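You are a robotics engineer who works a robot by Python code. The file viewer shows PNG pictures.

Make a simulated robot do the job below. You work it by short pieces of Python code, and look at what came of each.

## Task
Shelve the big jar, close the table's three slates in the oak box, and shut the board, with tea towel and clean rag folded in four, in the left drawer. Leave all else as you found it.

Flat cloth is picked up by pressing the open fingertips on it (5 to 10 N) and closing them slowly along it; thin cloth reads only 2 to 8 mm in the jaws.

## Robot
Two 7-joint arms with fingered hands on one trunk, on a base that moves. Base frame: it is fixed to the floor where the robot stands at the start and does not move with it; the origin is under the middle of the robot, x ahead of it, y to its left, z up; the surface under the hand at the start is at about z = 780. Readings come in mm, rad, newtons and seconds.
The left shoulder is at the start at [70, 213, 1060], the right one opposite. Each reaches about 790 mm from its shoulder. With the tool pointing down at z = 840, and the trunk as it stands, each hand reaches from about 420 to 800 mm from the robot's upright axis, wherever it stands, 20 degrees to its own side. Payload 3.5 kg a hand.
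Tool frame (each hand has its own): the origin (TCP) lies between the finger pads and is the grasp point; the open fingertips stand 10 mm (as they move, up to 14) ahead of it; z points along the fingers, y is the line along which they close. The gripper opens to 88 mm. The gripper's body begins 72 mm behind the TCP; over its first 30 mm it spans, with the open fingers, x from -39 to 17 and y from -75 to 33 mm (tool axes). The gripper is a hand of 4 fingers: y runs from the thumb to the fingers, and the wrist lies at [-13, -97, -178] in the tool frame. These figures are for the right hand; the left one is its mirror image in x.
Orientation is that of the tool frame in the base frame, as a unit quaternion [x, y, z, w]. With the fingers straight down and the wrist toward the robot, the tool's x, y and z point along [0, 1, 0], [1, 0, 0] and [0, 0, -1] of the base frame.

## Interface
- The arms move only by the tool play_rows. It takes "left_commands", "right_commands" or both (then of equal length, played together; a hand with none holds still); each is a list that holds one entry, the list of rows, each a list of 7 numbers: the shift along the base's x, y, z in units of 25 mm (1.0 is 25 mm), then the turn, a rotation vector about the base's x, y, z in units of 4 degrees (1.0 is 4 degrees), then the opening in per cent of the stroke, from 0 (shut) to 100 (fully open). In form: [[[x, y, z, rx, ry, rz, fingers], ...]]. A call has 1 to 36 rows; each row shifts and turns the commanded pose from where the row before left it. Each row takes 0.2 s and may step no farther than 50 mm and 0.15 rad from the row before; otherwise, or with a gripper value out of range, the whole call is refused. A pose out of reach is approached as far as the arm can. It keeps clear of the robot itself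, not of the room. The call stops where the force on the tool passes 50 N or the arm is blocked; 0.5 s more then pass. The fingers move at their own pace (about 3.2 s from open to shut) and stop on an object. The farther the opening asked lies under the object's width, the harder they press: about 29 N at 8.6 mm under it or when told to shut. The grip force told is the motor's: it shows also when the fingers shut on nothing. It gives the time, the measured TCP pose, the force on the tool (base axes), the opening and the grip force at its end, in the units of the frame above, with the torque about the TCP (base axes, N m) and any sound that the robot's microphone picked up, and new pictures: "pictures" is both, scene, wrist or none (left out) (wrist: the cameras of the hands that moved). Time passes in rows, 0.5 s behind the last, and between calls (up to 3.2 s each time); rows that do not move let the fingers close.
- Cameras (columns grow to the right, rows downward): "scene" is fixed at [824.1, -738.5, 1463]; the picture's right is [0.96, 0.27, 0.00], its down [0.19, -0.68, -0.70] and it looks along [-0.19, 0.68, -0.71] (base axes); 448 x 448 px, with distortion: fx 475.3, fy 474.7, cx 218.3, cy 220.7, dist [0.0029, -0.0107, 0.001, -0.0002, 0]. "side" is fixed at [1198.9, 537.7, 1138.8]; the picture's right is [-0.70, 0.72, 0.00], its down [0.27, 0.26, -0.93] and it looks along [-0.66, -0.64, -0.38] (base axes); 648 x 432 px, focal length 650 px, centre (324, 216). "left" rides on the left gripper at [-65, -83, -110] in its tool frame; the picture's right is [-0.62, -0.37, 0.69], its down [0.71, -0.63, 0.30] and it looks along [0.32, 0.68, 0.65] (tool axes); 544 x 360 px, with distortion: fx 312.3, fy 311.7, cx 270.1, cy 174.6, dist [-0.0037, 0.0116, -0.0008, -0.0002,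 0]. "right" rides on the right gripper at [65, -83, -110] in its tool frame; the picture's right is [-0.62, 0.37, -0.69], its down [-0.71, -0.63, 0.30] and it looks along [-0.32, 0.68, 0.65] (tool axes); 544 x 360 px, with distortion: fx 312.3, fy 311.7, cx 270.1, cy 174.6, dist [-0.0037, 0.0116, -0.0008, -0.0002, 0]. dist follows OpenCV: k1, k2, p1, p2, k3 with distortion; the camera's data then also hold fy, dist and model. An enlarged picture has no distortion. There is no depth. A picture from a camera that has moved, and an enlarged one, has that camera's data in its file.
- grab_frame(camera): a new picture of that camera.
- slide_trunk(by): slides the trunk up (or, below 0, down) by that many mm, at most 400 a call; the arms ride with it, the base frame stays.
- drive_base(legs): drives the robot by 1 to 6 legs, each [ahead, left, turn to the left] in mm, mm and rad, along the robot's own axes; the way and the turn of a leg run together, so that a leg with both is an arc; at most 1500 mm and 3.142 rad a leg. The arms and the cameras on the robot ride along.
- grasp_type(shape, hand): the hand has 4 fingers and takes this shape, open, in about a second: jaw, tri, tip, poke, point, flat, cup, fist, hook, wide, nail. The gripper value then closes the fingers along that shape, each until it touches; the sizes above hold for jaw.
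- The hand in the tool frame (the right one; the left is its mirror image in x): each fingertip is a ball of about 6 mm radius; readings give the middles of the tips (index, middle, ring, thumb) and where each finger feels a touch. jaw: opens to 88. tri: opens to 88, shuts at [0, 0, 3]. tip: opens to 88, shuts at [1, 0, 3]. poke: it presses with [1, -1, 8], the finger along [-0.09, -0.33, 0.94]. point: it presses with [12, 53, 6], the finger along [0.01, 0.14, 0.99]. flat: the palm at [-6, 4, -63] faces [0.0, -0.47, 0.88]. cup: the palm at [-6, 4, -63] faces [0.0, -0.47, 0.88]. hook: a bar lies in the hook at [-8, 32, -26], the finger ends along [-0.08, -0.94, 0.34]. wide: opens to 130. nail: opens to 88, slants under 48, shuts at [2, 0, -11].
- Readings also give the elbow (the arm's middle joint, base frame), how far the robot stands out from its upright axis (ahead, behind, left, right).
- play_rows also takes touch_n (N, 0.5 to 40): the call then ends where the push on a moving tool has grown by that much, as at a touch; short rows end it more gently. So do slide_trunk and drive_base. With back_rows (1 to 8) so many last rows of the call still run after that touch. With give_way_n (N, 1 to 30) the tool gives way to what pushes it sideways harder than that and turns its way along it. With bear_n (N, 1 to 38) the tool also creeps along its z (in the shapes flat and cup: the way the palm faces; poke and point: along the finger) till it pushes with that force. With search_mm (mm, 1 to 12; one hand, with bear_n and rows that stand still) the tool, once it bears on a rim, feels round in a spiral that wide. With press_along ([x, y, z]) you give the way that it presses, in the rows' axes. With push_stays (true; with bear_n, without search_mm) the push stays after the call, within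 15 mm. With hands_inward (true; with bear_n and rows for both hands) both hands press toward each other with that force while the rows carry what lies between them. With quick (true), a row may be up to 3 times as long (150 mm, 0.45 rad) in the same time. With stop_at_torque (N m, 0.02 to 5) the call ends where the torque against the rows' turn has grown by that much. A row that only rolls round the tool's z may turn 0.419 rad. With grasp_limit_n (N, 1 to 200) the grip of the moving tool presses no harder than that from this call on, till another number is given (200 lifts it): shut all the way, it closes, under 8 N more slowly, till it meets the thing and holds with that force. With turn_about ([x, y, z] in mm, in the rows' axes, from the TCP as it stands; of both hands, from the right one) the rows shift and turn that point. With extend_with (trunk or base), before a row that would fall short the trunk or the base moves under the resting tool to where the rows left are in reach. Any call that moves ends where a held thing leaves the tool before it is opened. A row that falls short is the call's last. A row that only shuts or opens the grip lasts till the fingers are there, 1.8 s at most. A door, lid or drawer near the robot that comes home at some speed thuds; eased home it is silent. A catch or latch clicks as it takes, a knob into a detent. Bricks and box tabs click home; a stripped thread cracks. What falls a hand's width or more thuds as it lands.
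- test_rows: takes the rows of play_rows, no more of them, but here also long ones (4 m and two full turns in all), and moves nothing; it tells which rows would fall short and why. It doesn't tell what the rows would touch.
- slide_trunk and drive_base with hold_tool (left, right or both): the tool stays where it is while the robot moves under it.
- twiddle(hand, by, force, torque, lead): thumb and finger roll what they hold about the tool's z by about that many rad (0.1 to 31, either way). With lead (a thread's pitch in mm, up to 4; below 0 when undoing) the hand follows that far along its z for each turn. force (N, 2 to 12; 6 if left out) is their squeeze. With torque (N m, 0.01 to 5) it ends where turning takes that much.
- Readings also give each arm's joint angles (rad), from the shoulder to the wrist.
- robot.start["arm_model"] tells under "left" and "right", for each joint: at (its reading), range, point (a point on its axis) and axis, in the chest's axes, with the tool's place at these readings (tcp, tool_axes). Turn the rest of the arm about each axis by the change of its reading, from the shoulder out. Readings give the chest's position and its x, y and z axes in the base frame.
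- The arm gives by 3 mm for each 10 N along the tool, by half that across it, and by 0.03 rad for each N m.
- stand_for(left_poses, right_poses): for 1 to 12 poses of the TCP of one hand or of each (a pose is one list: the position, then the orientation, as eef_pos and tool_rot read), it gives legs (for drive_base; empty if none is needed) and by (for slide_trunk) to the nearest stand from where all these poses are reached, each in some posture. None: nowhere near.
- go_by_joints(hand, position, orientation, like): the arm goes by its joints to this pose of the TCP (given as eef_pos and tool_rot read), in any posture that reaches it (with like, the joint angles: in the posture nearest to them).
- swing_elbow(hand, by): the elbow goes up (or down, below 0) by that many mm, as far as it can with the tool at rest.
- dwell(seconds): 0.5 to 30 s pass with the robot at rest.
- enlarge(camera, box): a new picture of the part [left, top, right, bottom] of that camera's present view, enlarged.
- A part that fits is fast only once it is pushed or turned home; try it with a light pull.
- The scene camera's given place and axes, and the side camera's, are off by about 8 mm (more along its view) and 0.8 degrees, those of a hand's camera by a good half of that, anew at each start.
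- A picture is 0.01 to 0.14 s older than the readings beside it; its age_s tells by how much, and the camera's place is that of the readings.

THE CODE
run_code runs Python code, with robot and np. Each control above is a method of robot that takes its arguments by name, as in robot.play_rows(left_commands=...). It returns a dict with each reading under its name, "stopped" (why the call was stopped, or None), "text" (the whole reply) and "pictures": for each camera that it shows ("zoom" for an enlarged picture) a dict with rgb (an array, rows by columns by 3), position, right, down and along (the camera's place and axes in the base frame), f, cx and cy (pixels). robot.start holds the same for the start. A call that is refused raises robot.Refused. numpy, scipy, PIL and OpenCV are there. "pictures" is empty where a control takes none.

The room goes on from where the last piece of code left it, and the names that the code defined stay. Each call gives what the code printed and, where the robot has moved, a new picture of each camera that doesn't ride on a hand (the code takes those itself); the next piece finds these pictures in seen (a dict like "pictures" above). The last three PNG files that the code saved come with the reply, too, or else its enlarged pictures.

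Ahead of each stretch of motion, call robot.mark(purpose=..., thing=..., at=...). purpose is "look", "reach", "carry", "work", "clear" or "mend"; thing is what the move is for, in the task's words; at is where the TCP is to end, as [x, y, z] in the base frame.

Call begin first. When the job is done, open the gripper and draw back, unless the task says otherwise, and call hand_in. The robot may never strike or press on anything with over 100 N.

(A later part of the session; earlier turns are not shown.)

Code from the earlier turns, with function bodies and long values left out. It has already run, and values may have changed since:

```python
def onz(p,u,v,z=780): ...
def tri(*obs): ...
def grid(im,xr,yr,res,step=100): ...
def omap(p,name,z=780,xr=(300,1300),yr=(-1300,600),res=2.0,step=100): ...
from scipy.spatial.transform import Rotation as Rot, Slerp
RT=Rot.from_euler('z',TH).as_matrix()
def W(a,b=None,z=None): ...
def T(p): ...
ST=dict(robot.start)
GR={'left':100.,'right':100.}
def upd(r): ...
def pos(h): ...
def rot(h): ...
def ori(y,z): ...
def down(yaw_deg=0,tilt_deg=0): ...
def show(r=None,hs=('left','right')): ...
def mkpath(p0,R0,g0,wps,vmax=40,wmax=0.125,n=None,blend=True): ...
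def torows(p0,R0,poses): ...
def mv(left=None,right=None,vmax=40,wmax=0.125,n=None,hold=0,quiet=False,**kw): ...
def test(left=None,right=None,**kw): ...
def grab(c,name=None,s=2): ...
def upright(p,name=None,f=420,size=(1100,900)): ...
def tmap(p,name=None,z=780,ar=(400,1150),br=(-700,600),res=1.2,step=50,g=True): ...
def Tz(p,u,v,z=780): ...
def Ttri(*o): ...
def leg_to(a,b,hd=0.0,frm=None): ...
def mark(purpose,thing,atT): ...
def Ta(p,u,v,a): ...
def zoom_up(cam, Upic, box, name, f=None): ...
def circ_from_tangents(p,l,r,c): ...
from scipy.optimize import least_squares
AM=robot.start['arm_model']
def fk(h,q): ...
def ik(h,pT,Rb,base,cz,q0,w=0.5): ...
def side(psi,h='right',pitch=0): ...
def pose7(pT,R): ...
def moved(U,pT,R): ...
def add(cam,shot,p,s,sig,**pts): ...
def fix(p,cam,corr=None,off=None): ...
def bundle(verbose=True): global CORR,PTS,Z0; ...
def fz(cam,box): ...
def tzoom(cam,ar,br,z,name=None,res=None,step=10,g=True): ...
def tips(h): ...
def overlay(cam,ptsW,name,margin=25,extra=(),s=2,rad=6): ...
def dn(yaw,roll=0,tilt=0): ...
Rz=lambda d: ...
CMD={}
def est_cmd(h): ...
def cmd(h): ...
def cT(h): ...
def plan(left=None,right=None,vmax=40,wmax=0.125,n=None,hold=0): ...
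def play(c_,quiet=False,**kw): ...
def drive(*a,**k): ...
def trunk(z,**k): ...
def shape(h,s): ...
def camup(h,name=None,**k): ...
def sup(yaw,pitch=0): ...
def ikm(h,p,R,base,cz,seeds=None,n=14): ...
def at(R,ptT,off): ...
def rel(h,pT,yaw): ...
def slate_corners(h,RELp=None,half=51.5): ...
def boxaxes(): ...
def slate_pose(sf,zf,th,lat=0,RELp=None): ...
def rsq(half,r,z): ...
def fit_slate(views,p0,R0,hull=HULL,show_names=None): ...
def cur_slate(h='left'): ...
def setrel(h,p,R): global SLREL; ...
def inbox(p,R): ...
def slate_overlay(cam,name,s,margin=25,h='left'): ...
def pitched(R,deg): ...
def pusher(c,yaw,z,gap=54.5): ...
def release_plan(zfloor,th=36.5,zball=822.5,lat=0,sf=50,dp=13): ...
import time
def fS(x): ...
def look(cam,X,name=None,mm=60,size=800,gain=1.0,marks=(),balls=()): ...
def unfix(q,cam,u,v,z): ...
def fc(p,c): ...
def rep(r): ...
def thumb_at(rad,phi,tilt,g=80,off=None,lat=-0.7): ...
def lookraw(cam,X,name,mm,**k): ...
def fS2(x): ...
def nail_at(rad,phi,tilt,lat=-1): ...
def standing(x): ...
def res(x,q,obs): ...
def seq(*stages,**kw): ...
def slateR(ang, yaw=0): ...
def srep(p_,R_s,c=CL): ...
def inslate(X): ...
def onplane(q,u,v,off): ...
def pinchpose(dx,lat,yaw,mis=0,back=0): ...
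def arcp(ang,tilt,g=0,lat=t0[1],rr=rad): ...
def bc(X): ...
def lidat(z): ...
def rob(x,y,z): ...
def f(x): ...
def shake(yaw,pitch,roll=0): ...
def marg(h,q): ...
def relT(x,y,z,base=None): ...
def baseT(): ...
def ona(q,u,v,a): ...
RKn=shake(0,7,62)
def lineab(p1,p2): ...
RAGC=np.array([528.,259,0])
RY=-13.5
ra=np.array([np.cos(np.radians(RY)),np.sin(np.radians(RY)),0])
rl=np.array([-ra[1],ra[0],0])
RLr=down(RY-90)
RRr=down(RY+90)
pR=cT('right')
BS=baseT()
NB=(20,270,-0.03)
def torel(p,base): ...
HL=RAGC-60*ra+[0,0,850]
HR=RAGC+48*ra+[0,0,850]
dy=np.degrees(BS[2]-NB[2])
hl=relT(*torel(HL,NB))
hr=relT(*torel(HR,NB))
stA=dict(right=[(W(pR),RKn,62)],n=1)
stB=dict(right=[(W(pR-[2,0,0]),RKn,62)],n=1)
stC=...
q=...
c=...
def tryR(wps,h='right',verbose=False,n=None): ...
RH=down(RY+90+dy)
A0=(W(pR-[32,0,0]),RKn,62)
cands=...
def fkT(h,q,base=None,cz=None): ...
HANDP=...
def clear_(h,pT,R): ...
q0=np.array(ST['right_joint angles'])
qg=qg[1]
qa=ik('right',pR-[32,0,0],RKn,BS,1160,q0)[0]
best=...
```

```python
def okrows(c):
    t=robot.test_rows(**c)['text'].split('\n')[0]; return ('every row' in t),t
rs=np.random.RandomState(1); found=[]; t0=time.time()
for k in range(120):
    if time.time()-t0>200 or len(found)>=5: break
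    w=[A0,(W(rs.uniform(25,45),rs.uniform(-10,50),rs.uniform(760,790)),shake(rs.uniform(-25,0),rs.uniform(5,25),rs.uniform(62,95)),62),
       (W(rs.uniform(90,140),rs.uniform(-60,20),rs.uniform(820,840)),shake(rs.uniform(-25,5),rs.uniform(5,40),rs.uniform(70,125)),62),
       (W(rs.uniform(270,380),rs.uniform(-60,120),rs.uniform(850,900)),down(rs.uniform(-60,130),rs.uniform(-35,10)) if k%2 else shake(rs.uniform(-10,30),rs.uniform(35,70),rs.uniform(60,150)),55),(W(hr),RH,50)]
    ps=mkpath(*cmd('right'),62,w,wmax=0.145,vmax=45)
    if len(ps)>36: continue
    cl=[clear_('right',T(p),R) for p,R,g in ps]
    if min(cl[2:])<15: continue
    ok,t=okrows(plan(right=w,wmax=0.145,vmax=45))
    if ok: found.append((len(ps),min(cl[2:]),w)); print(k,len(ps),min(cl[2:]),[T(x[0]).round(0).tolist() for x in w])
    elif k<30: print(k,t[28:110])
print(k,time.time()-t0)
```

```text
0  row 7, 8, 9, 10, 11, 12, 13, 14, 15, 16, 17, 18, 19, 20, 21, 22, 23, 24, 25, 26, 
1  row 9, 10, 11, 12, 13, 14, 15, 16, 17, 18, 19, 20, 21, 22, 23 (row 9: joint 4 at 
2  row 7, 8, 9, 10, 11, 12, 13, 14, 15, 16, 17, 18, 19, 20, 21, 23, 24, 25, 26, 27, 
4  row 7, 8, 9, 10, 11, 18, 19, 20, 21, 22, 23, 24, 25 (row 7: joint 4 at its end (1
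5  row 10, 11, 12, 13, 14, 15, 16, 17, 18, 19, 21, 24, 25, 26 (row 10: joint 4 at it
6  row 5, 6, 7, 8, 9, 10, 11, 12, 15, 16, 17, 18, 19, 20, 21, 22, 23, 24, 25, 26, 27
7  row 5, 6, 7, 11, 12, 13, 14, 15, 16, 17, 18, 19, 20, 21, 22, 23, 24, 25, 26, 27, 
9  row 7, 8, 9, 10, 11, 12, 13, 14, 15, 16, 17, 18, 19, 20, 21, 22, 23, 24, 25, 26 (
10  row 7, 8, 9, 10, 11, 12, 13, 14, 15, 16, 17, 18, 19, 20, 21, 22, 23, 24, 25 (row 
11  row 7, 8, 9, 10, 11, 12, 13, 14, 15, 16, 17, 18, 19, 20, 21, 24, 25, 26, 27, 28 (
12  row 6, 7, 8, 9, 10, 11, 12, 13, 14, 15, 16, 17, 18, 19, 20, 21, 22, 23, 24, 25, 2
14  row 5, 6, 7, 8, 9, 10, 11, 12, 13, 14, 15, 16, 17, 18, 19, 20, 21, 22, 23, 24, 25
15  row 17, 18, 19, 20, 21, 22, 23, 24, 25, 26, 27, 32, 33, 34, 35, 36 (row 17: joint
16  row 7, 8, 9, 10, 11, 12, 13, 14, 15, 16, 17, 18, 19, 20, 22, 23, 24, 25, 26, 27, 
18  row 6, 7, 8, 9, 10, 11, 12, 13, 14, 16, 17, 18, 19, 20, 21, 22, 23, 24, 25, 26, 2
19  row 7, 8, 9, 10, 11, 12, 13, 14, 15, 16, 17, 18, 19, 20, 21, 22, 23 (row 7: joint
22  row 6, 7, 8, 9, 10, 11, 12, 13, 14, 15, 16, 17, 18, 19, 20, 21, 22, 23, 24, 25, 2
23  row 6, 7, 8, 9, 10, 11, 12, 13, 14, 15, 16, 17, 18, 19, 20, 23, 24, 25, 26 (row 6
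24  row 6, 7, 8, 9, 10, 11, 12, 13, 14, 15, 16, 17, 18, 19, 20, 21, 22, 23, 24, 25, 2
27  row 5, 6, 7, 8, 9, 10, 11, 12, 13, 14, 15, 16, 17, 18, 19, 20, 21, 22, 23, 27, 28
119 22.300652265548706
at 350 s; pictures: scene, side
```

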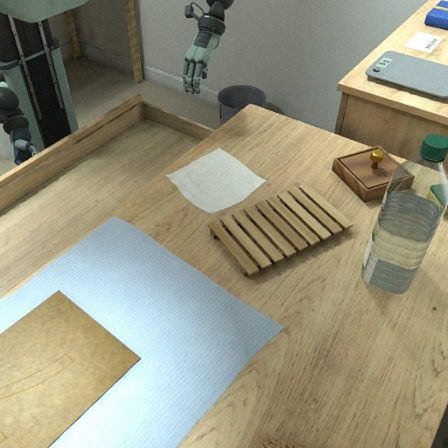

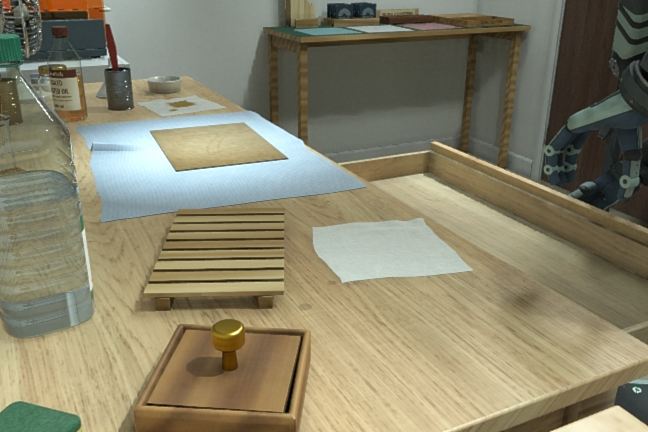

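```python
from scipy.interpolate import CubicSpline
def fkf(h,q,base,cz):
    m=AM[h]; R=np.eye(3); t=np.zeros(3)
    for i in range(7):
        p=np.array(m['point'][i]); a=np.array(m['axis'][i]); a=a/np.linalg.norm(a); th=q[i]-m['at'][i]
        K=np.array([[0,-a[2],a[1]],[a[2],0,-a[0]],[-a[1],a[0],0]]); Ri=np.eye(3)+np.sin(th)*K+(1-np.cos(th))*K@K
        t=R@(p-Ri@p)+t; R=R@Ri
    c,s=np.cos(base[2]),np.sin(base[2]); Rc=np.array([[c,-s,0],[s,c,0],[0,0,1]])
    return Rc@(R@np.array(m['tcp'])+t)+[base[0],base[1],cz],Rc@R@np.array(m['tool_axes']).T
def jopt(h,qa,qg,pen,N=9,init=None,base=None,cz=None,mg=0.2):
    base=baseT() if base is None else base; cz=ST['chest position'][2] if cz is None else cz
    rg=np.array(AM[h]['range']); HP=np.array(HANDP[h],float)
    Q0=np.linspace(qa,qg,N+2)[1:-1] if init is None else init
    def f(x):
        Q=np.vstack([qa,x.reshape(N,7),qg]); F=[fkf(h,q,base,cz) for q in Q]; r=[np.diff(Q,axis=0).ravel()*1.0]
        r.append(np.diff([p for p,R in F],axis=0).ravel()/120)
        r.append(np.concatenate([(F[i+1][1]-F[i][1]).ravel()*1.2 for i in range(N+1)]))
        r.append(np.maximum(0,rg[:,0]+mg-Q[1:-1]).ravel()*10); r.append(np.maximum(0,Q[1:-1]-rg[:,1]+mg).ravel()*10)
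        for i in range(N+1):
            for s in(0.5,1.0):
                p=F[i][0]*(1-s)+F[i+1][0]*s; R=F[i][1]*(1-s)+F[i+1][1]*s; r.append(pen(p+HP@R.T,i+s))
        return np.concatenate(r)
    s=least_squares(f,Q0.ravel(),max_nfev=40); Q=np.vstack([qa,s.x.reshape(N,7),qg])
    return Q,[(W(p),Rot.from_matrix(RT@R)) for p,R in[fkf(h,q,base,cz) for q in Q]],s.cost
def pen1(X,i):
    d1=np.hypot(np.maximum(np.maximum(84-X[:,0],X[:,0]-108),0),np.maximum(X[:,2]-743,0))
    d1=np.where((d1==0),-np.minimum(743-X[:,2],X[:,0]-84),d1); inside=(X[:,0]>108)&(X[:,2]<743); d1=np.where(inside,-(743-X[:,2]),d1)
    d2=np.hypot(np.maximum(413-X[:,0],0),np.maximum(X[:,2]-778,0))
    lim=np.where(i<7.5,150,340)
    return np.concatenate([np.maximum(0,min(32,20+8*i)-d1)/8,np.maximum(0,45-d2)/8,np.maximum(0,X[:,1]-(190+max(0,i-6)*60))/25])
t0=time.time(); sols=[]
for qg_ in (qg,ik('right',hr,RH,BS,1160,np.array([1.3,0.5,1.6,1.3,1.0,0.2,-2.0]))[0]):
    Q,PS,cost=jopt('right',qa,qg_,pen1); print(qg_,round(cost,2),round(time.time()-t0))
    w=[A0]+[(p,R,55) for p,R in PS[1:-1]]+[(W(hr),RH,50)]
    print([T(x[0]).round(0).tolist() for x in w],[clear_('right',T(p),R) for p,R,g in w]); tryR(w); sols.append((Q,w))
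```

```text
[ 1.82  0.14  0.59  1.26 -0.03 -0.47 -1.36] 4.41 3
[[33.0, 106.0, 705.0], [28.0, 129.0, 752.0], [34.0, 147.0, 807.0], [72.0, 156.0, 838.0], [128.0, 165.0, 829.0], [183.0, 173.0, 823.0], [238.0, 182.0, 819.0], [292.0, 220.0, 818.0], [342.0, 256.0, 824.0], [389.0, 290.0, 835.0], [431.0, 324.0, 850.0]] [37, 40, 39, 32, 42, 85, 99, 66, 45, 53, 63]
29 every row is in reach
[ 1.37  0.3   1.67  1.09  0.98 -0.18 -2.16] 4.64 7
[[33.0, 106.0, 705.0], [31.0, 126.0, 775.0], [58.0, 139.0, 823.0], [122.0, 152.0, 829.0], [179.0, 162.0, 819.0], [230.0, 174.0, 814.0], [278.0, 182.0, 813.0], [320.0, 222.0, 817.0], [362.0, 259.0, 823.0], [400.0, 293.0, 834.0], [431.0, 324.0, 850.0]] [37, 37, 33, 50, 80, 100, 86, 53, 46, 51, 63]
29 every row is in reach
at 350 s; pictures: scene, side
```

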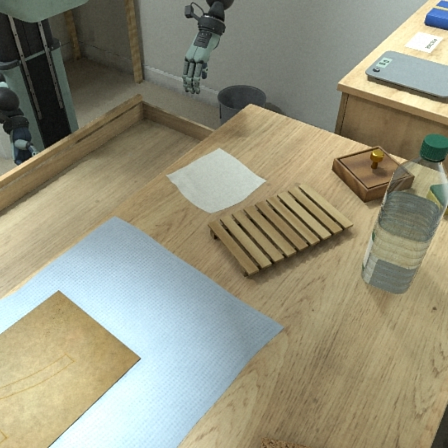

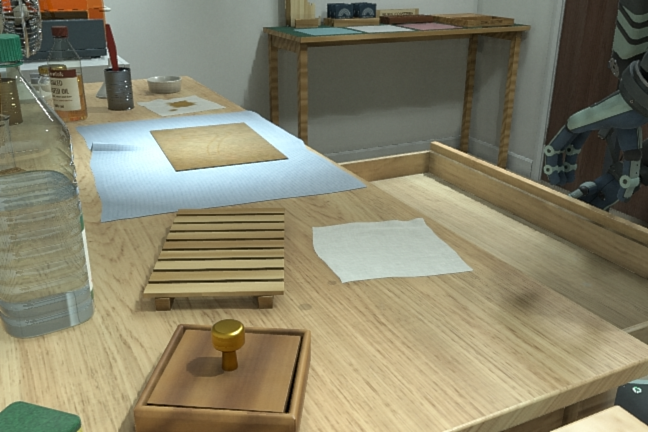

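```python
def spheres(h,p,R,g):
    y=g*0.44+6; S_=[(5,y,3,7),(-9,y,3,7),(-23,y,0,7),(7,y*0.6+28,-28,9),(-11,y*0.6+30,-30,9),(-27,y*0.6+28,-30,9),(8,22,-68,12),(-12,25,-70,12),(-30,20,-70,12),(-10,-10,-95,32),(-12,-50,-130,38),(-13,-97,-178,52),(0,-y,1,8),(0,-y*0.6-22,-30,10),(3,-55,-65,18),(65,-83,-110,25),(35,-83,-135,16)]
    S_=np.array(S_,float)
    if h=='left': S_[:,0]*=-1
    return p+R.apply(S_[:,:3]),S_[:,3]
def hh(L_,R_):
    a,ra_=spheres('left',*L_); b,rb=spheres('right',*R_); return float((np.linalg.norm(a[:,None]-b[None],axis=2)-ra_[:,None]-rb[None]).min())
def rowposes(c):
    out={}
    for h in('left','right'):
        p,R=cmd(h); g=GR[h]; L_=[]
        n=len(next(iter(c.values()))[0])
        for row in (c[h+'_commands'][0] if h+'_commands' in c else [[0]*6+[g]]*n):
            p=p+np.array(row[:3])*25; R=Rot.from_rotvec(np.radians(np.array(row[3:6])*4))*R; L_.append((p,R,row[6]))
        out[h]=L_
    return out
def hhc(c): o=rowposes(c); return [round(hh(a,b)) for a,b in zip(o['left'],o['right'])]
wR=sols[0][1]; pl0,Rl0=cmd('left')
wL=[(pl0+W(-25,10,0),down(-92),55),(W(hl+[-5,55,25]),down(RY-90+dy),50),(W(hl),down(RY-90+dy),50)]
c=seq(stA,stB,dict(right=wR,left=wL,wmax=0.145,vmax=45)); print(len(c['left_commands'][0]),hhc(c)); print(okrows(c))
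```

```text
31 [403, 404, 419, 418, 410, 402, 391, 380, 368, 352, 332, 312, 291, 270, 249, 230, 212, 195, 178, 154, 131, 109, 87, 66, 51, 45, 47, 47, 44, 45, 39]
(True, 'every row is in reach')
at 350 s; pictures: scene, side
```

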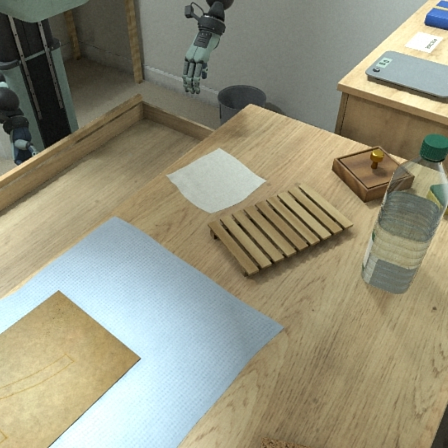

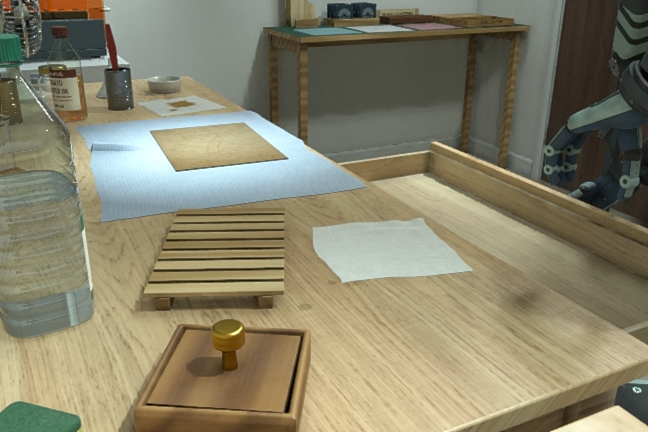

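```python
mark('clear','left drawer',hr)
r=play(c)
if not r.get('stopped'):
    mark('reach','clean rag',HR)
    r=drive(NB)
tl=tips('left'); tr=tips('right')
A1=look('scene',W(RAGC+[0,0,810]),'qa.png',300,balls=tl+tr); A2=look('side',W(RAGC+[0,0,810]),'qb.png',300,balls=tl+tr)
```

```text
left joints allow a turn about the tool's z of: [1.396, -2.793] | right joints allow a turn about the tool's z of: [1.222, -0.873]
left T [325.7 346.2 849.7] y [-0.21 -0.98  0.  ] z [ 0. -0. -1.] F [0.1 0.1 0. ] w 44.4 g 0.1 elb [ 217.  654. 1101.] q [ 1.34  0.48  1.67  1.54  1.07 -0.23 -2.28]
right T [431.4 323.  850.4] y [0.21 0.98 0.  ] z [-0.  0. -1.] F [-0.1 -0.4  0.1] w 44.2 g 0.1 elb [ 226.   51. 1118.] q [ 1.42  0.33  1.56  1.16  0.9  -0.23 -2.08]
t 359.7 base T [-124.  334.] hd -0.009 chest z 1160.2
left T [472.2 270.1 848.6] y [-0.24 -0.97  0.  ] z [-0. -0. -1.] F [ 0.4 -0.3  0. ] w 44.4 g 0.1 elb [ 370.  585. 1101.] q [ 1.34  0.48  1.67  1.55  1.07 -0.22 -2.28]
right T [578.2 244.4 849. ] y [0.24 0.97 0.  ] z [-0.  0. -1.] F [ 0.  -1.2  0.4] w 44.2 g 0.0 elb [ 364.  -23. 1118.] q [ 1.42  0.34  1.57  1.18  0.9  -0.22 -2.08]
t 361.1 base T [ 20. 271.] hd -0.034 chest z 1160.1
stands out [610.0, 260.0, 390.0, 350.0]
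at 361 s; pictures: scene, side, qa.png, qb.png
```

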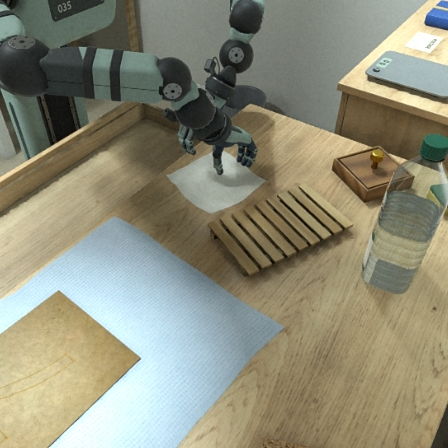

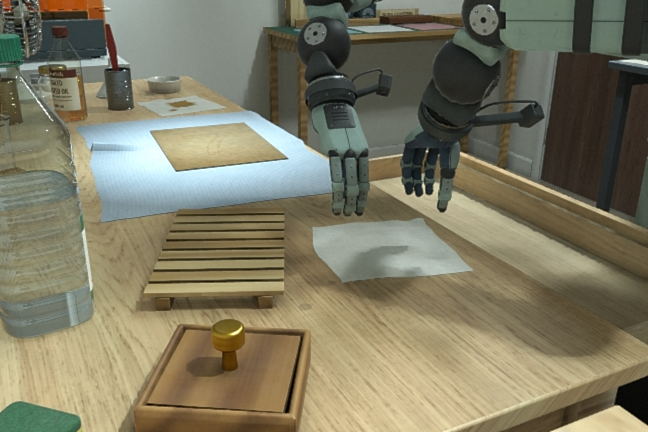

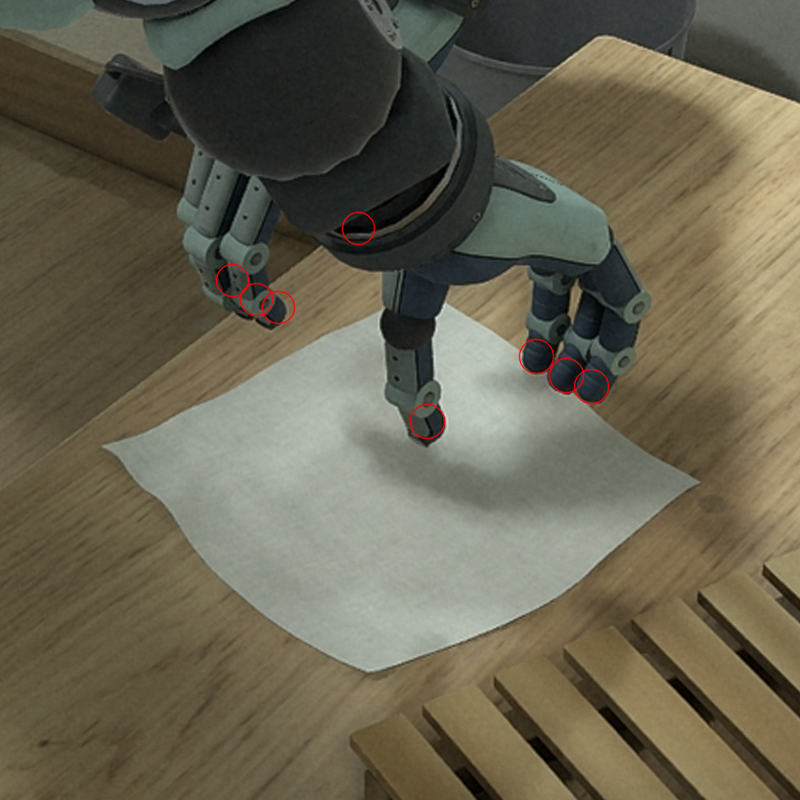

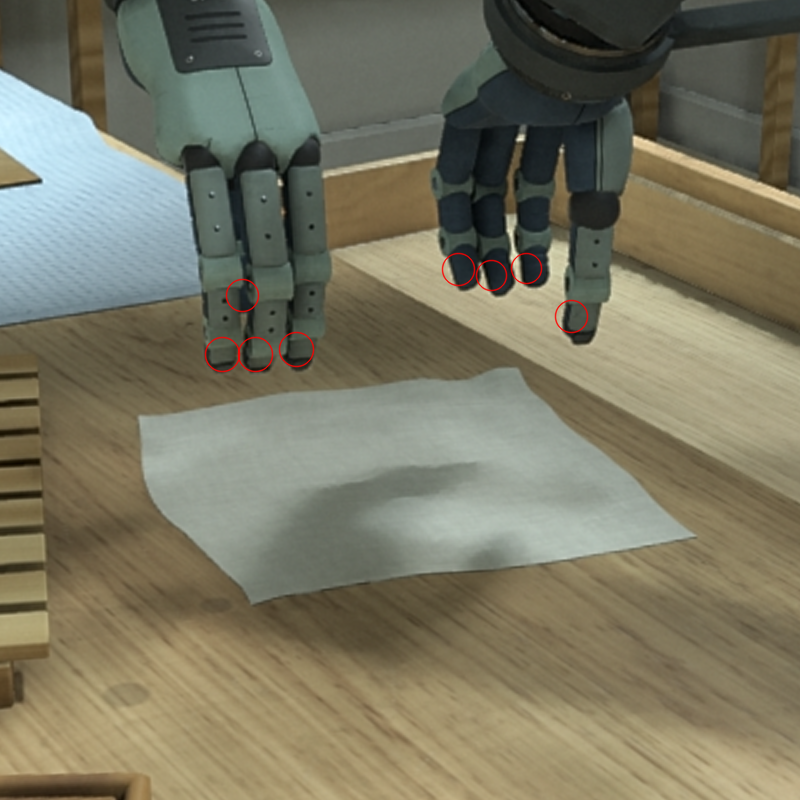

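```python
PLr=np.array([474,270.5,0]); PRr=np.array([577,240.5,0])
mark('reach','clean rag',PRr+[0,0,788])
r=mv(left=[(W(PLr+[0,0,797]),RLr,55)],right=[(W(PRr+[0,0,795]),RRr,55)],vmax=15)
def pinch_rows(g0,step=4.2,still=4,end=3):
    rows=[[0,0,0,0,0,0,g0]]*still; g=g0
    while g-step>13: g-=step; rows.append([0,0,0,0,0,0,float(g)])
    return rows+[[0,0,0,0,0,0,0]]*end
rows=pinch_rows(55)
mark('work','clean rag',PRr+[0,0,788])
r=play({'left_commands':[rows],'right_commands':[rows]},bear_n=7)
print(ST['left_fingertips'],r.get('left_touch')); print(ST['right_fingertips'],r.get('right_touch'))
A1=look('scene',W(RAGC+[0,0,795]),'qa.png',240); A2=look('side',W(RAGC+[0,0,795]),'qb.png',240); A3=look('right',W(PRr+[0,0,790]),'qc.png',150,gain=1.2)
```

```text
left joints allow a turn about the tool's z of: [1.571, -1.571] | right joints allow a turn about the tool's z of: [1.222, -0.698]
left T [472.  272.4 797.8] y [-0.23 -0.97  0.  ] z [ 0. -0. -1.] F [0.2 0.1 0.1] w 47.2 g 0.1 elb [ 367.  574. 1079.] q [ 1.27  0.44  1.59  1.44  0.97 -0.22 -2.37]
right T [574.1 242.7 796. ] y [0.24 0.97 0.  ] z [-0.  0. -1.] F [ 0.1 -0.2  0.4] w 48.7 g 0.1 elb [ 362.  -12. 1092.] q [ 1.34  0.3   1.49  1.07  0.8  -0.24 -2.14]
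t 362.6 base T [ 20. 272.] hd -0.034 chest z 1160.1
left joints allow a turn about the tool's z of: [1.571, -1.571] | right joints allow a turn about the tool's z of: [1.222, -0.524]
left T [472.6 271.4 790. ] y [-0.23 -0.97  0.01] z [ 0.   -0.01 -1.  ] F [ 1.3 -0.5  6. ] w 4.1 g 28.9 elb [ 367.  572. 1076.] q [ 1.27  0.44  1.57  1.42  0.95 -0.22 -2.39]
right T [574.5 243.  786. ] y [0.24 0.97 0.  ] z [ 0.  0. -1.] F [-1.  -0.2  5.2] w 0.0 g 29.2 elb [ 361.   -7. 1088.] q [ 1.33  0.29  1.47  1.04  0.77 -0.26 -2.15]
t 370.7 base T [ 20. 272.] hd -0.034 chest z 1160.0
[[-5.5, 7.1, 3.1], [9.4, 6.7, 2.0], [23.1, 4.2, 1.4], [0.0, -0.8, -0.9]] None
[[4.9, -2.0, 1.8], [-9.5, -0.1, 1.8], [-21.9, -1.0, -1.1], [-2.7, 1.5, -0.5]] None
at 371 s; pictures: scene, side, qa.png, qb.png, qc.png
```

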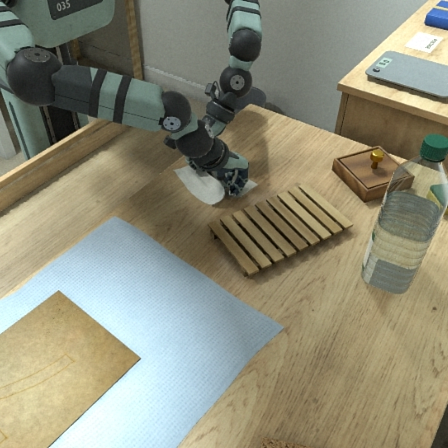

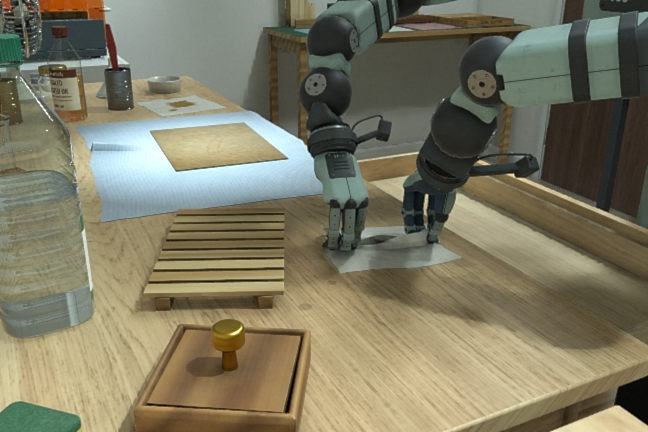

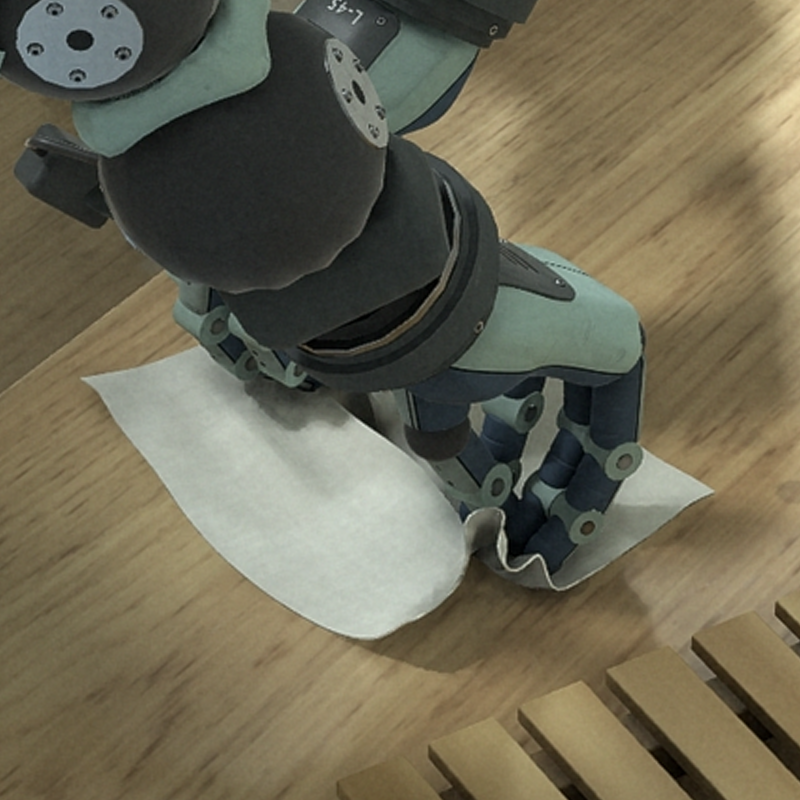

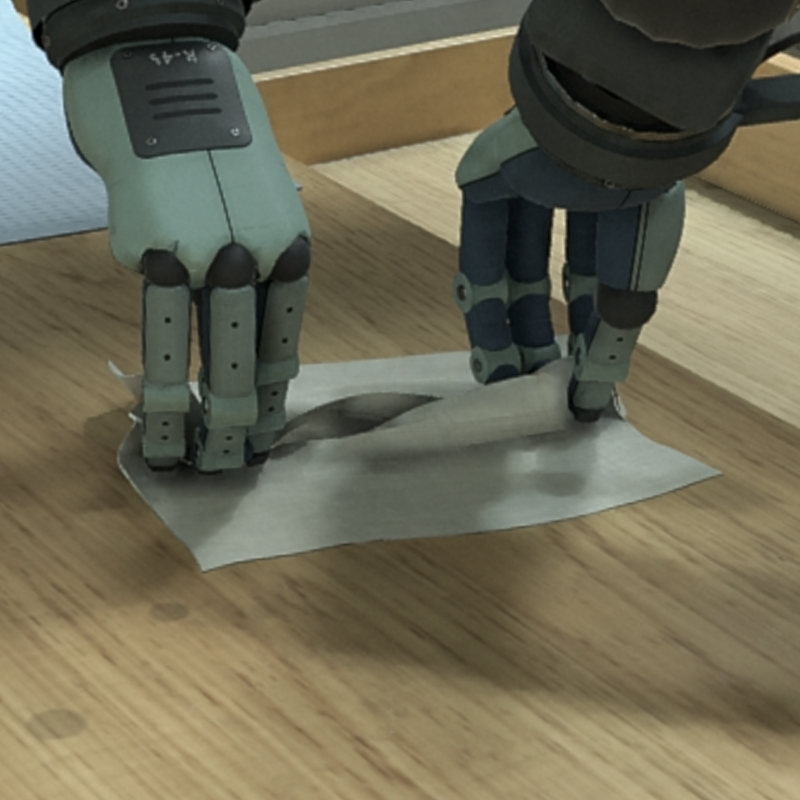

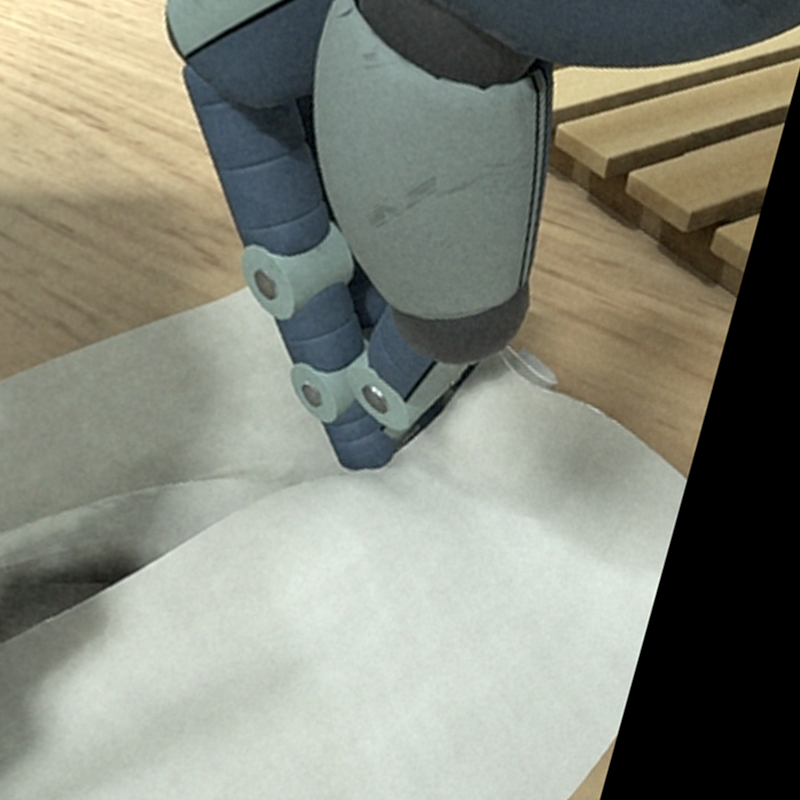

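```python
mark('mend','clean rag',PRr+[0,0,815])
pr=pos('right'); CMD['right']=cmd('right')
c=seq(dict(right=[(pr+[0,0,12],RRr,0)],n=2),dict(right=[(pr+[0,0,30],RRr,70)],n=3))
c['right_commands'][0]+=[[0,0,0,0,0,0,70]]
r=play(c)
A1=look('scene',W(RAGC+[0,0,795]),'qa.png',240); A2=look('side',W(RAGC+[0,0,795]),'qb.png',240); A3=look('right',W(RAGC+[15,0,785]),'qc.png',190,gain=1.0)
```

```text
right joints allow a turn about the tool's z of: [1.222, -0.698]
right T [574.7 242.5 815.6] y [ 0.24  0.97 -0.  ] z [ 0.   -0.01 -1.  ] F [ 0.3 -0.4 -0.3] w 31.6 g 0.1 elb [ 363.  -17. 1105.] q [ 1.39  0.32  1.48  1.12  0.81 -0.24 -2.1 ]
t 372.4 base T [ 20. 272.] hd -0.034 chest z 1160.2
at 373 s; pictures: scene, side, qa.png, qb.png, qc.png
```

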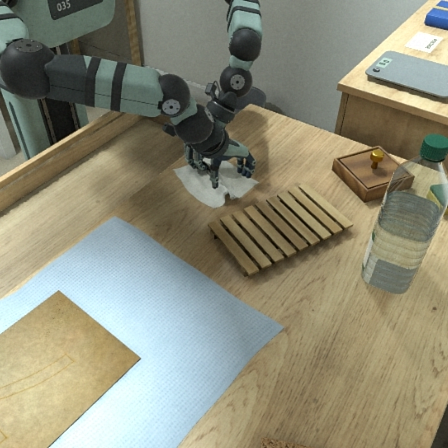

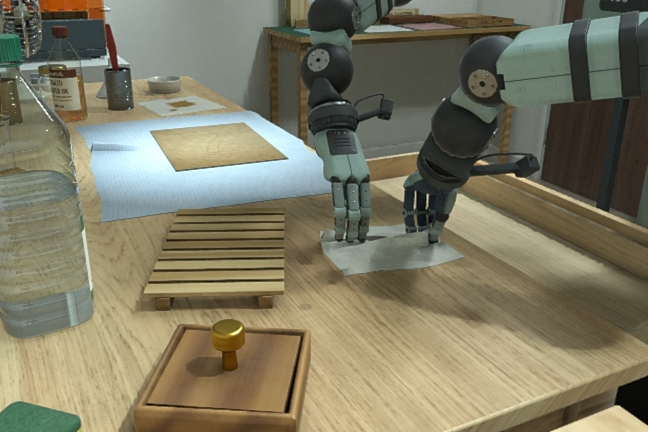

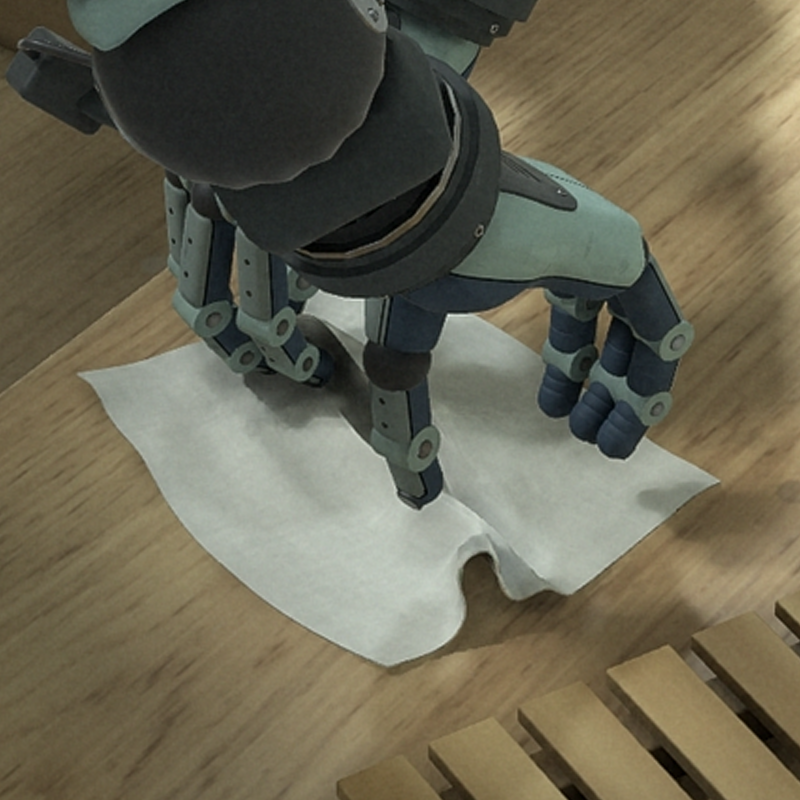

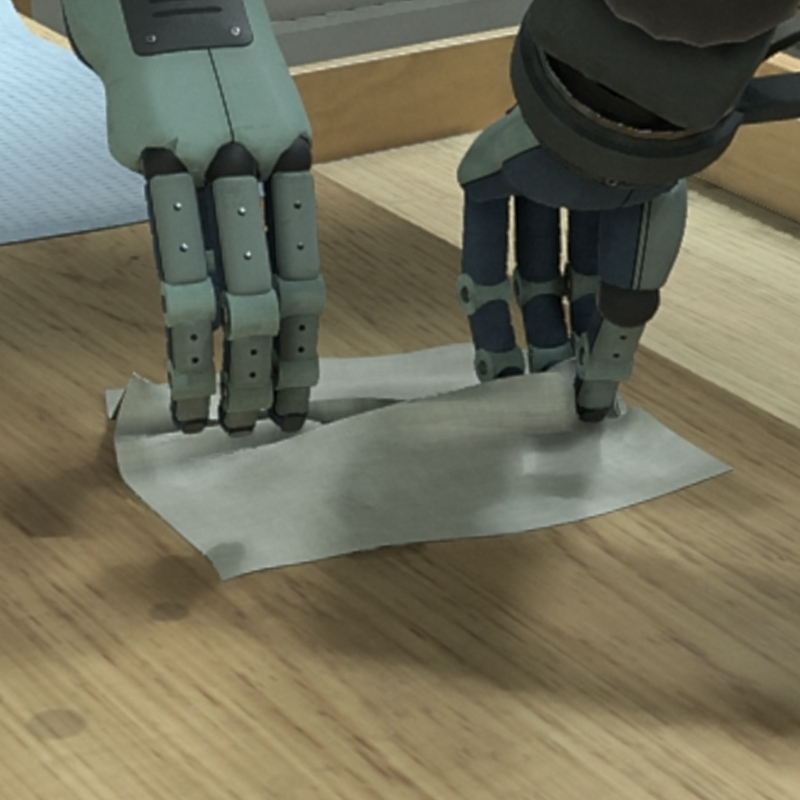

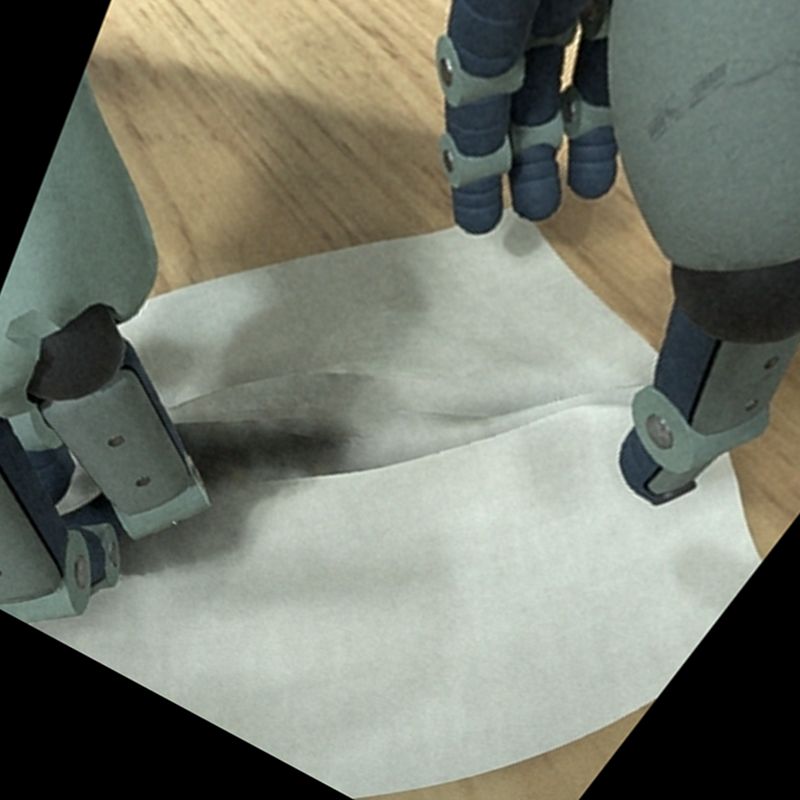

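```python
def rc(X): d=np.array(X)-RAGC; return np.array([d@ra,d@rl,X[2]]).round(1)
print('FR',rc(Ttri((A1,390,667),(A2,106,392))[0]),'FL',rc(Ttri((A1,718,483),(A2,223,579))[0]),'NR',rc(Tz(A1,79,373,779)),'NL',rc(Tz(A2,732,468,779)))
print('ridge top',Ttri((A1,482,549),(A2,134,374))[1],rc(Ttri((A1,482,549),(A2,134,374))[0]))
print('orig',[rc(np.array(x+(778,))).tolist() for x in[(588,160),(625,320),(428,200),(465,358)]])
# far edge profile on the plane s=const
def ons(q,u,v,s):
    o=T(q['position']); d=T(onz(q,u,v,0))-o; k=(s-(o-RAGC)@ra)/(d@ra); return rc(o+k*d)
prof=[(390,667),(425,658),(452,640),(466,605),(461,575),(470,556),(482,550),(494,562),(503,590),(520,600),(545,590),(572,594),(620,556),(670,517),(718,483)]
for s_ in (86,90):
    P_=np.array([ons(A1,u,v,s_) for u,v in prof]); print(s_,P_[:,1:].tolist(),np.cumsum(np.linalg.norm(np.diff(P_,axis=0),axis=1)).round(0))
A4=look('left',W(RAGC+[-30,10,785]),'qc.png',190)
print([rc(T(t)).tolist() for t in tips('left')],[rc(T(t)).tolist() for t in tips('right')])
```

```text
FR [ 75.3 -67.1 780.2] FL [ 73.3  62.4 776.8] NR [-89.6 -54.9 779. ] NL [-89.2  45.  779. ]
ridge top [0.5, 0.5] [ 73.6 -31.  801.5]
orig [[81.5, -82.3, 778.0], [80.1, 82.0, 778.0], [-83.5, -80.7, 778.0], [-84.4, 81.6, 778.0]]
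86 [[-75.4, 792.1], [-62.8, 788.0], [-52.9, 789.0], [-48.0, 799.2], [-50.0, 811.4], [-46.8, 816.6], [-42.4, 816.3], [-37.9, 809.4], [-34.2, 797.0], [-27.7, 789.4], [-18.2, 787.8], [-7.5, 780.2], [11.0, 784.3], [30.5, 788.5], [49.6, 791.1]] [ 13.  23.  35.  47.  53.  57.  66.  79.  89.  98. 111. 130. 150. 170.]
90 [[-78.8, 796.9], [-66.2, 792.8], [-56.4, 793.8], [-51.5, 804.0], [-53.5, 816.1], [-50.3, 821.2], [-45.9, 821.0], [-41.4, 814.1], [-37.9, 801.7], [-31.3, 794.3], [-21.9, 792.7], [-11.3, 785.1], [7.0, 789.2], [26.4, 793.3], [45.4, 795.9]] [ 13.  23.  34.  47.  53.  57.  65.  78.  88.  98. 111. 129. 149. 168.]
[[-62.2, -7.7, 787.3], [-50.5, -6.7, 787.3], [-33.4, -2.0, 789.4], [-57.9, 0.8, 789.9]] [[44.4, 19.0, 811.4], [58.6, 18.8, 811.8], [72.1, 16.7, 814.5], [49.5, -29.1, 811.7]]
at 373 s; pictures: qc.png
```

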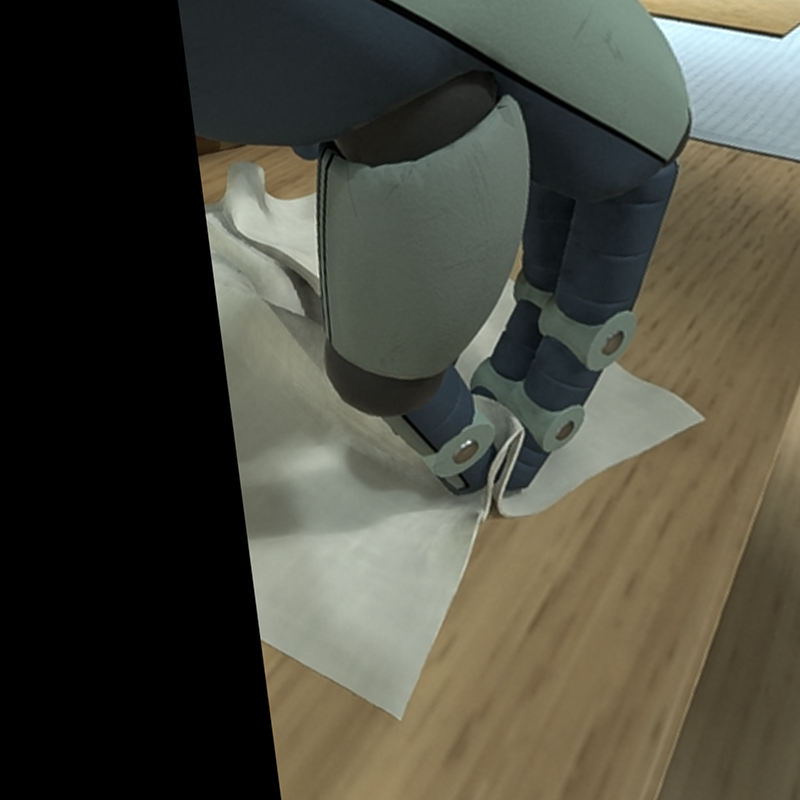

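```python
pl=pos('left'); CMD['left']=cmd('left')
mark('work','clean rag',T(pl)+[0,0,32])
r=mv(left=[(pl+[0,0,32],RLr,0)],right=[(cmd('right')[0]+[0,0,22],RRr,80)],vmax=8)
A1=look('scene',W(RAGC+[0,0,795]),'qa.png',240); A2=look('side',W(RAGC+[0,0,795]),'qb.png',240); A3=look('right',W(RAGC+[15,0,795]),'qc.png',190,gain=1.0)
```

```text
left joints allow a turn about the tool's z of: [1.396, -1.571] | right joints allow a turn about the tool's z of: [1.222, -0.698]
left T [472.2 272.5 820.9] y [-0.23 -0.97  0.  ] z [ 0. -0. -1.] F [ 0.   0.  -0.2] w 1.5 g 29.3 elb [ 369.  579. 1094.] q [ 1.33  0.46  1.59  1.49  0.99 -0.24 -2.32]
right T [574.8 242.3 837.4] y [ 0.24  0.97 -0.  ] z [ 0.   -0.01 -1.  ] F [-0.1 -0.7  0. ] w 71.3 g 0.1 elb [ 364.  -22. 1118.] q [ 1.43  0.34  1.49  1.17  0.84 -0.24 -2.06]
t 374.4 base T [ 20. 272.] hd -0.034 chest z 1160.2
at 374 s; pictures: scene, side, qa.png, qb.png, qc.png
```

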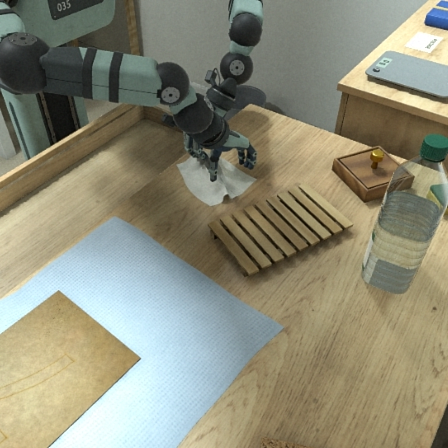

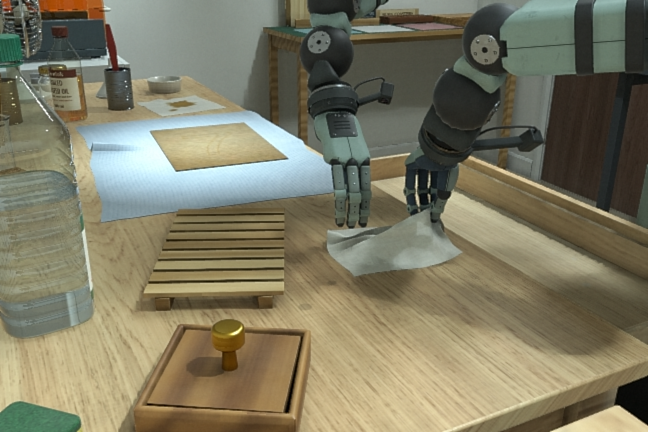

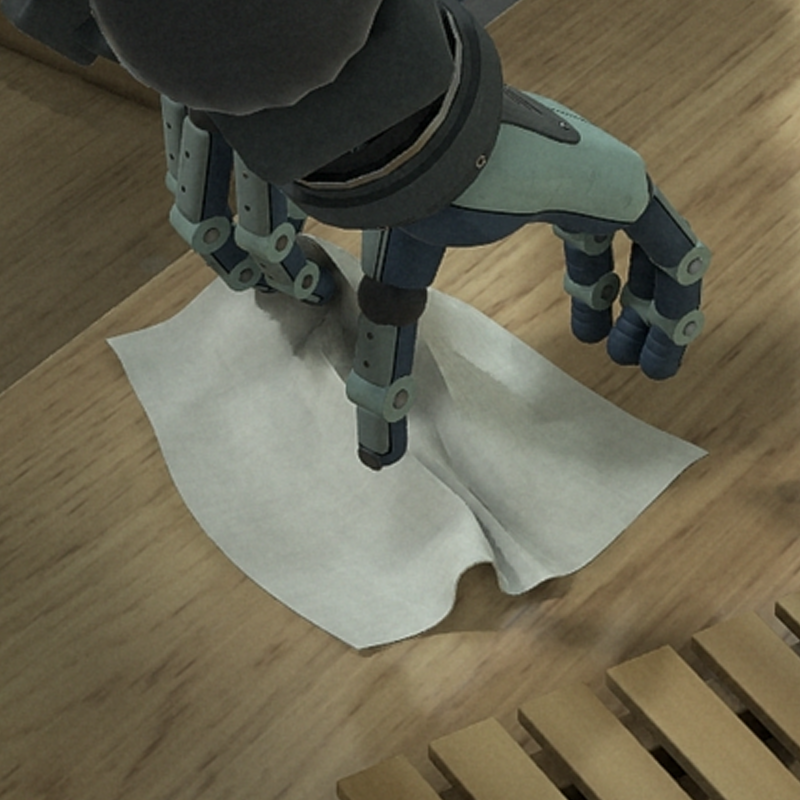

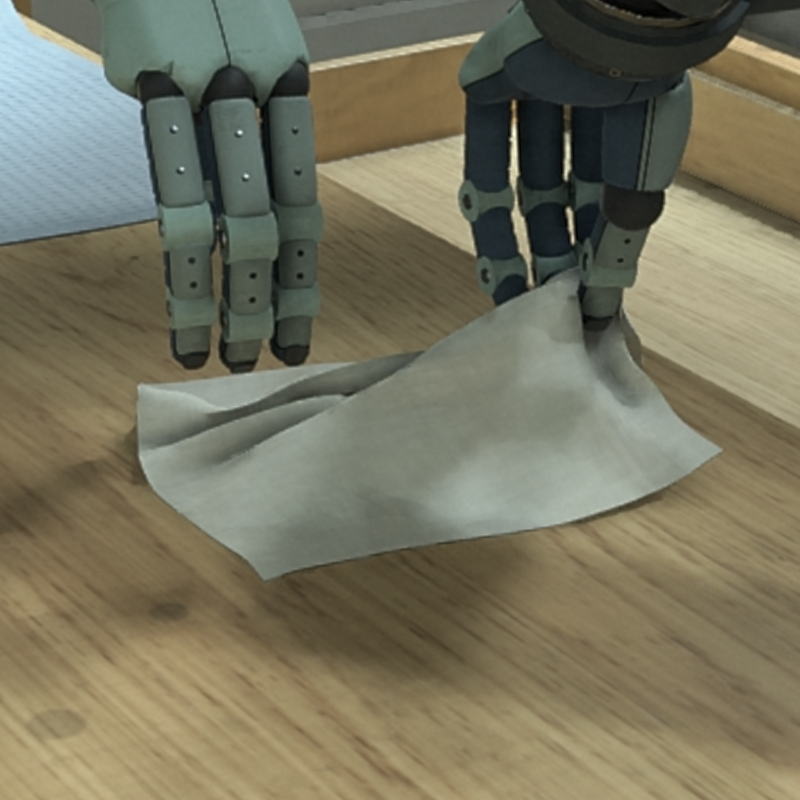

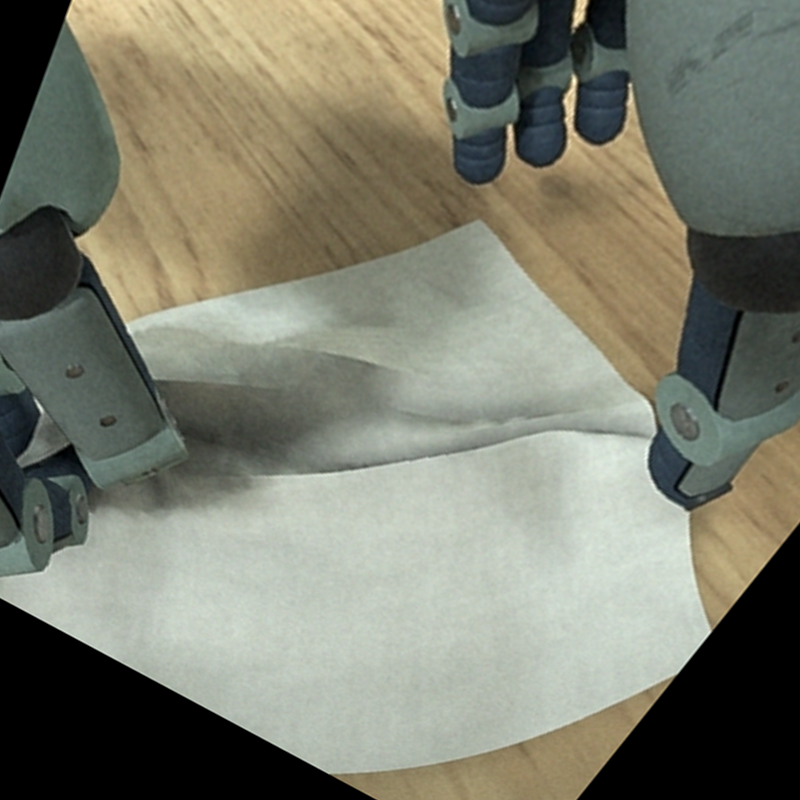

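```python
print('FR',rc(Ttri((A1,358,649),(A2,138,385))[0]),'FL',rc(Ttri((A1,708,453),(A2,265,579))[0]),'NR',rc(Ttri((A1,106,340),(A3,100,900))[0]) if False else '')
prof=[(358,649),(400,640),(440,625),(455,600),(459,578),(475,565),(492,562),(498,585),(512,595),(545,581),(575,570),(620,533),(665,493),(708,453)]
for s_ in (66,70):
    P_=np.array([ons(A1,u,v,s_) for u,v in prof]); print(s_,P_[:,1:].tolist(),np.cumsum(np.linalg.norm(np.diff(P_,axis=0),axis=1)).round(0))
print('right edge',[rc(Tz(A1,u,v,779)).tolist() for u,v in[(300,618),(240,568),(195,515)]],'left edge',[rc(Tz(A1,u,v,779)).tolist() for u,v in[(650,426),(590,395)]])
```

```text
FR [ 64.3 -69.4 780.3] FL [ 62.7  68.5 778.3] NR 
66 [[-70.5, 781.8], [-55.1, 776.2], [-40.2, 773.3], [-34.6, 779.7], [-33.2, 787.3], [-27.2, 788.9], [-20.7, 786.4], [-18.2, 776.1], [-12.6, 769.1], [0.4, 767.2], [12.3, 764.7], [30.2, 769.3], [48.1, 775.2], [65.4, 781.6]] [ 16.  32.  40.  48.  54.  61.  72.  81.  94. 106. 124. 143. 162.]
70 [[-73.8, 786.6], [-58.5, 781.0], [-43.6, 778.1], [-38.1, 784.4], [-36.7, 792.0], [-30.7, 793.5], [-24.3, 791.1], [-21.8, 780.9], [-16.2, 773.9], [-3.4, 772.0], [8.5, 769.6], [26.2, 774.1], [44.1, 780.0], [61.3, 786.3]] [ 16.  31.  40.  48.  54.  61.  71.  80.  93. 105. 123. 142. 161.]
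right edge [[42.9, -73.0, 779.0], [14.8, -72.9, 779.0], [-12.4, -68.5, 779.0]] left edge [[43.2, 63.1, 779.0], [20.2, 59.4, 779.0]]
at 374 s; pictures: none, as the robot has not moved
```

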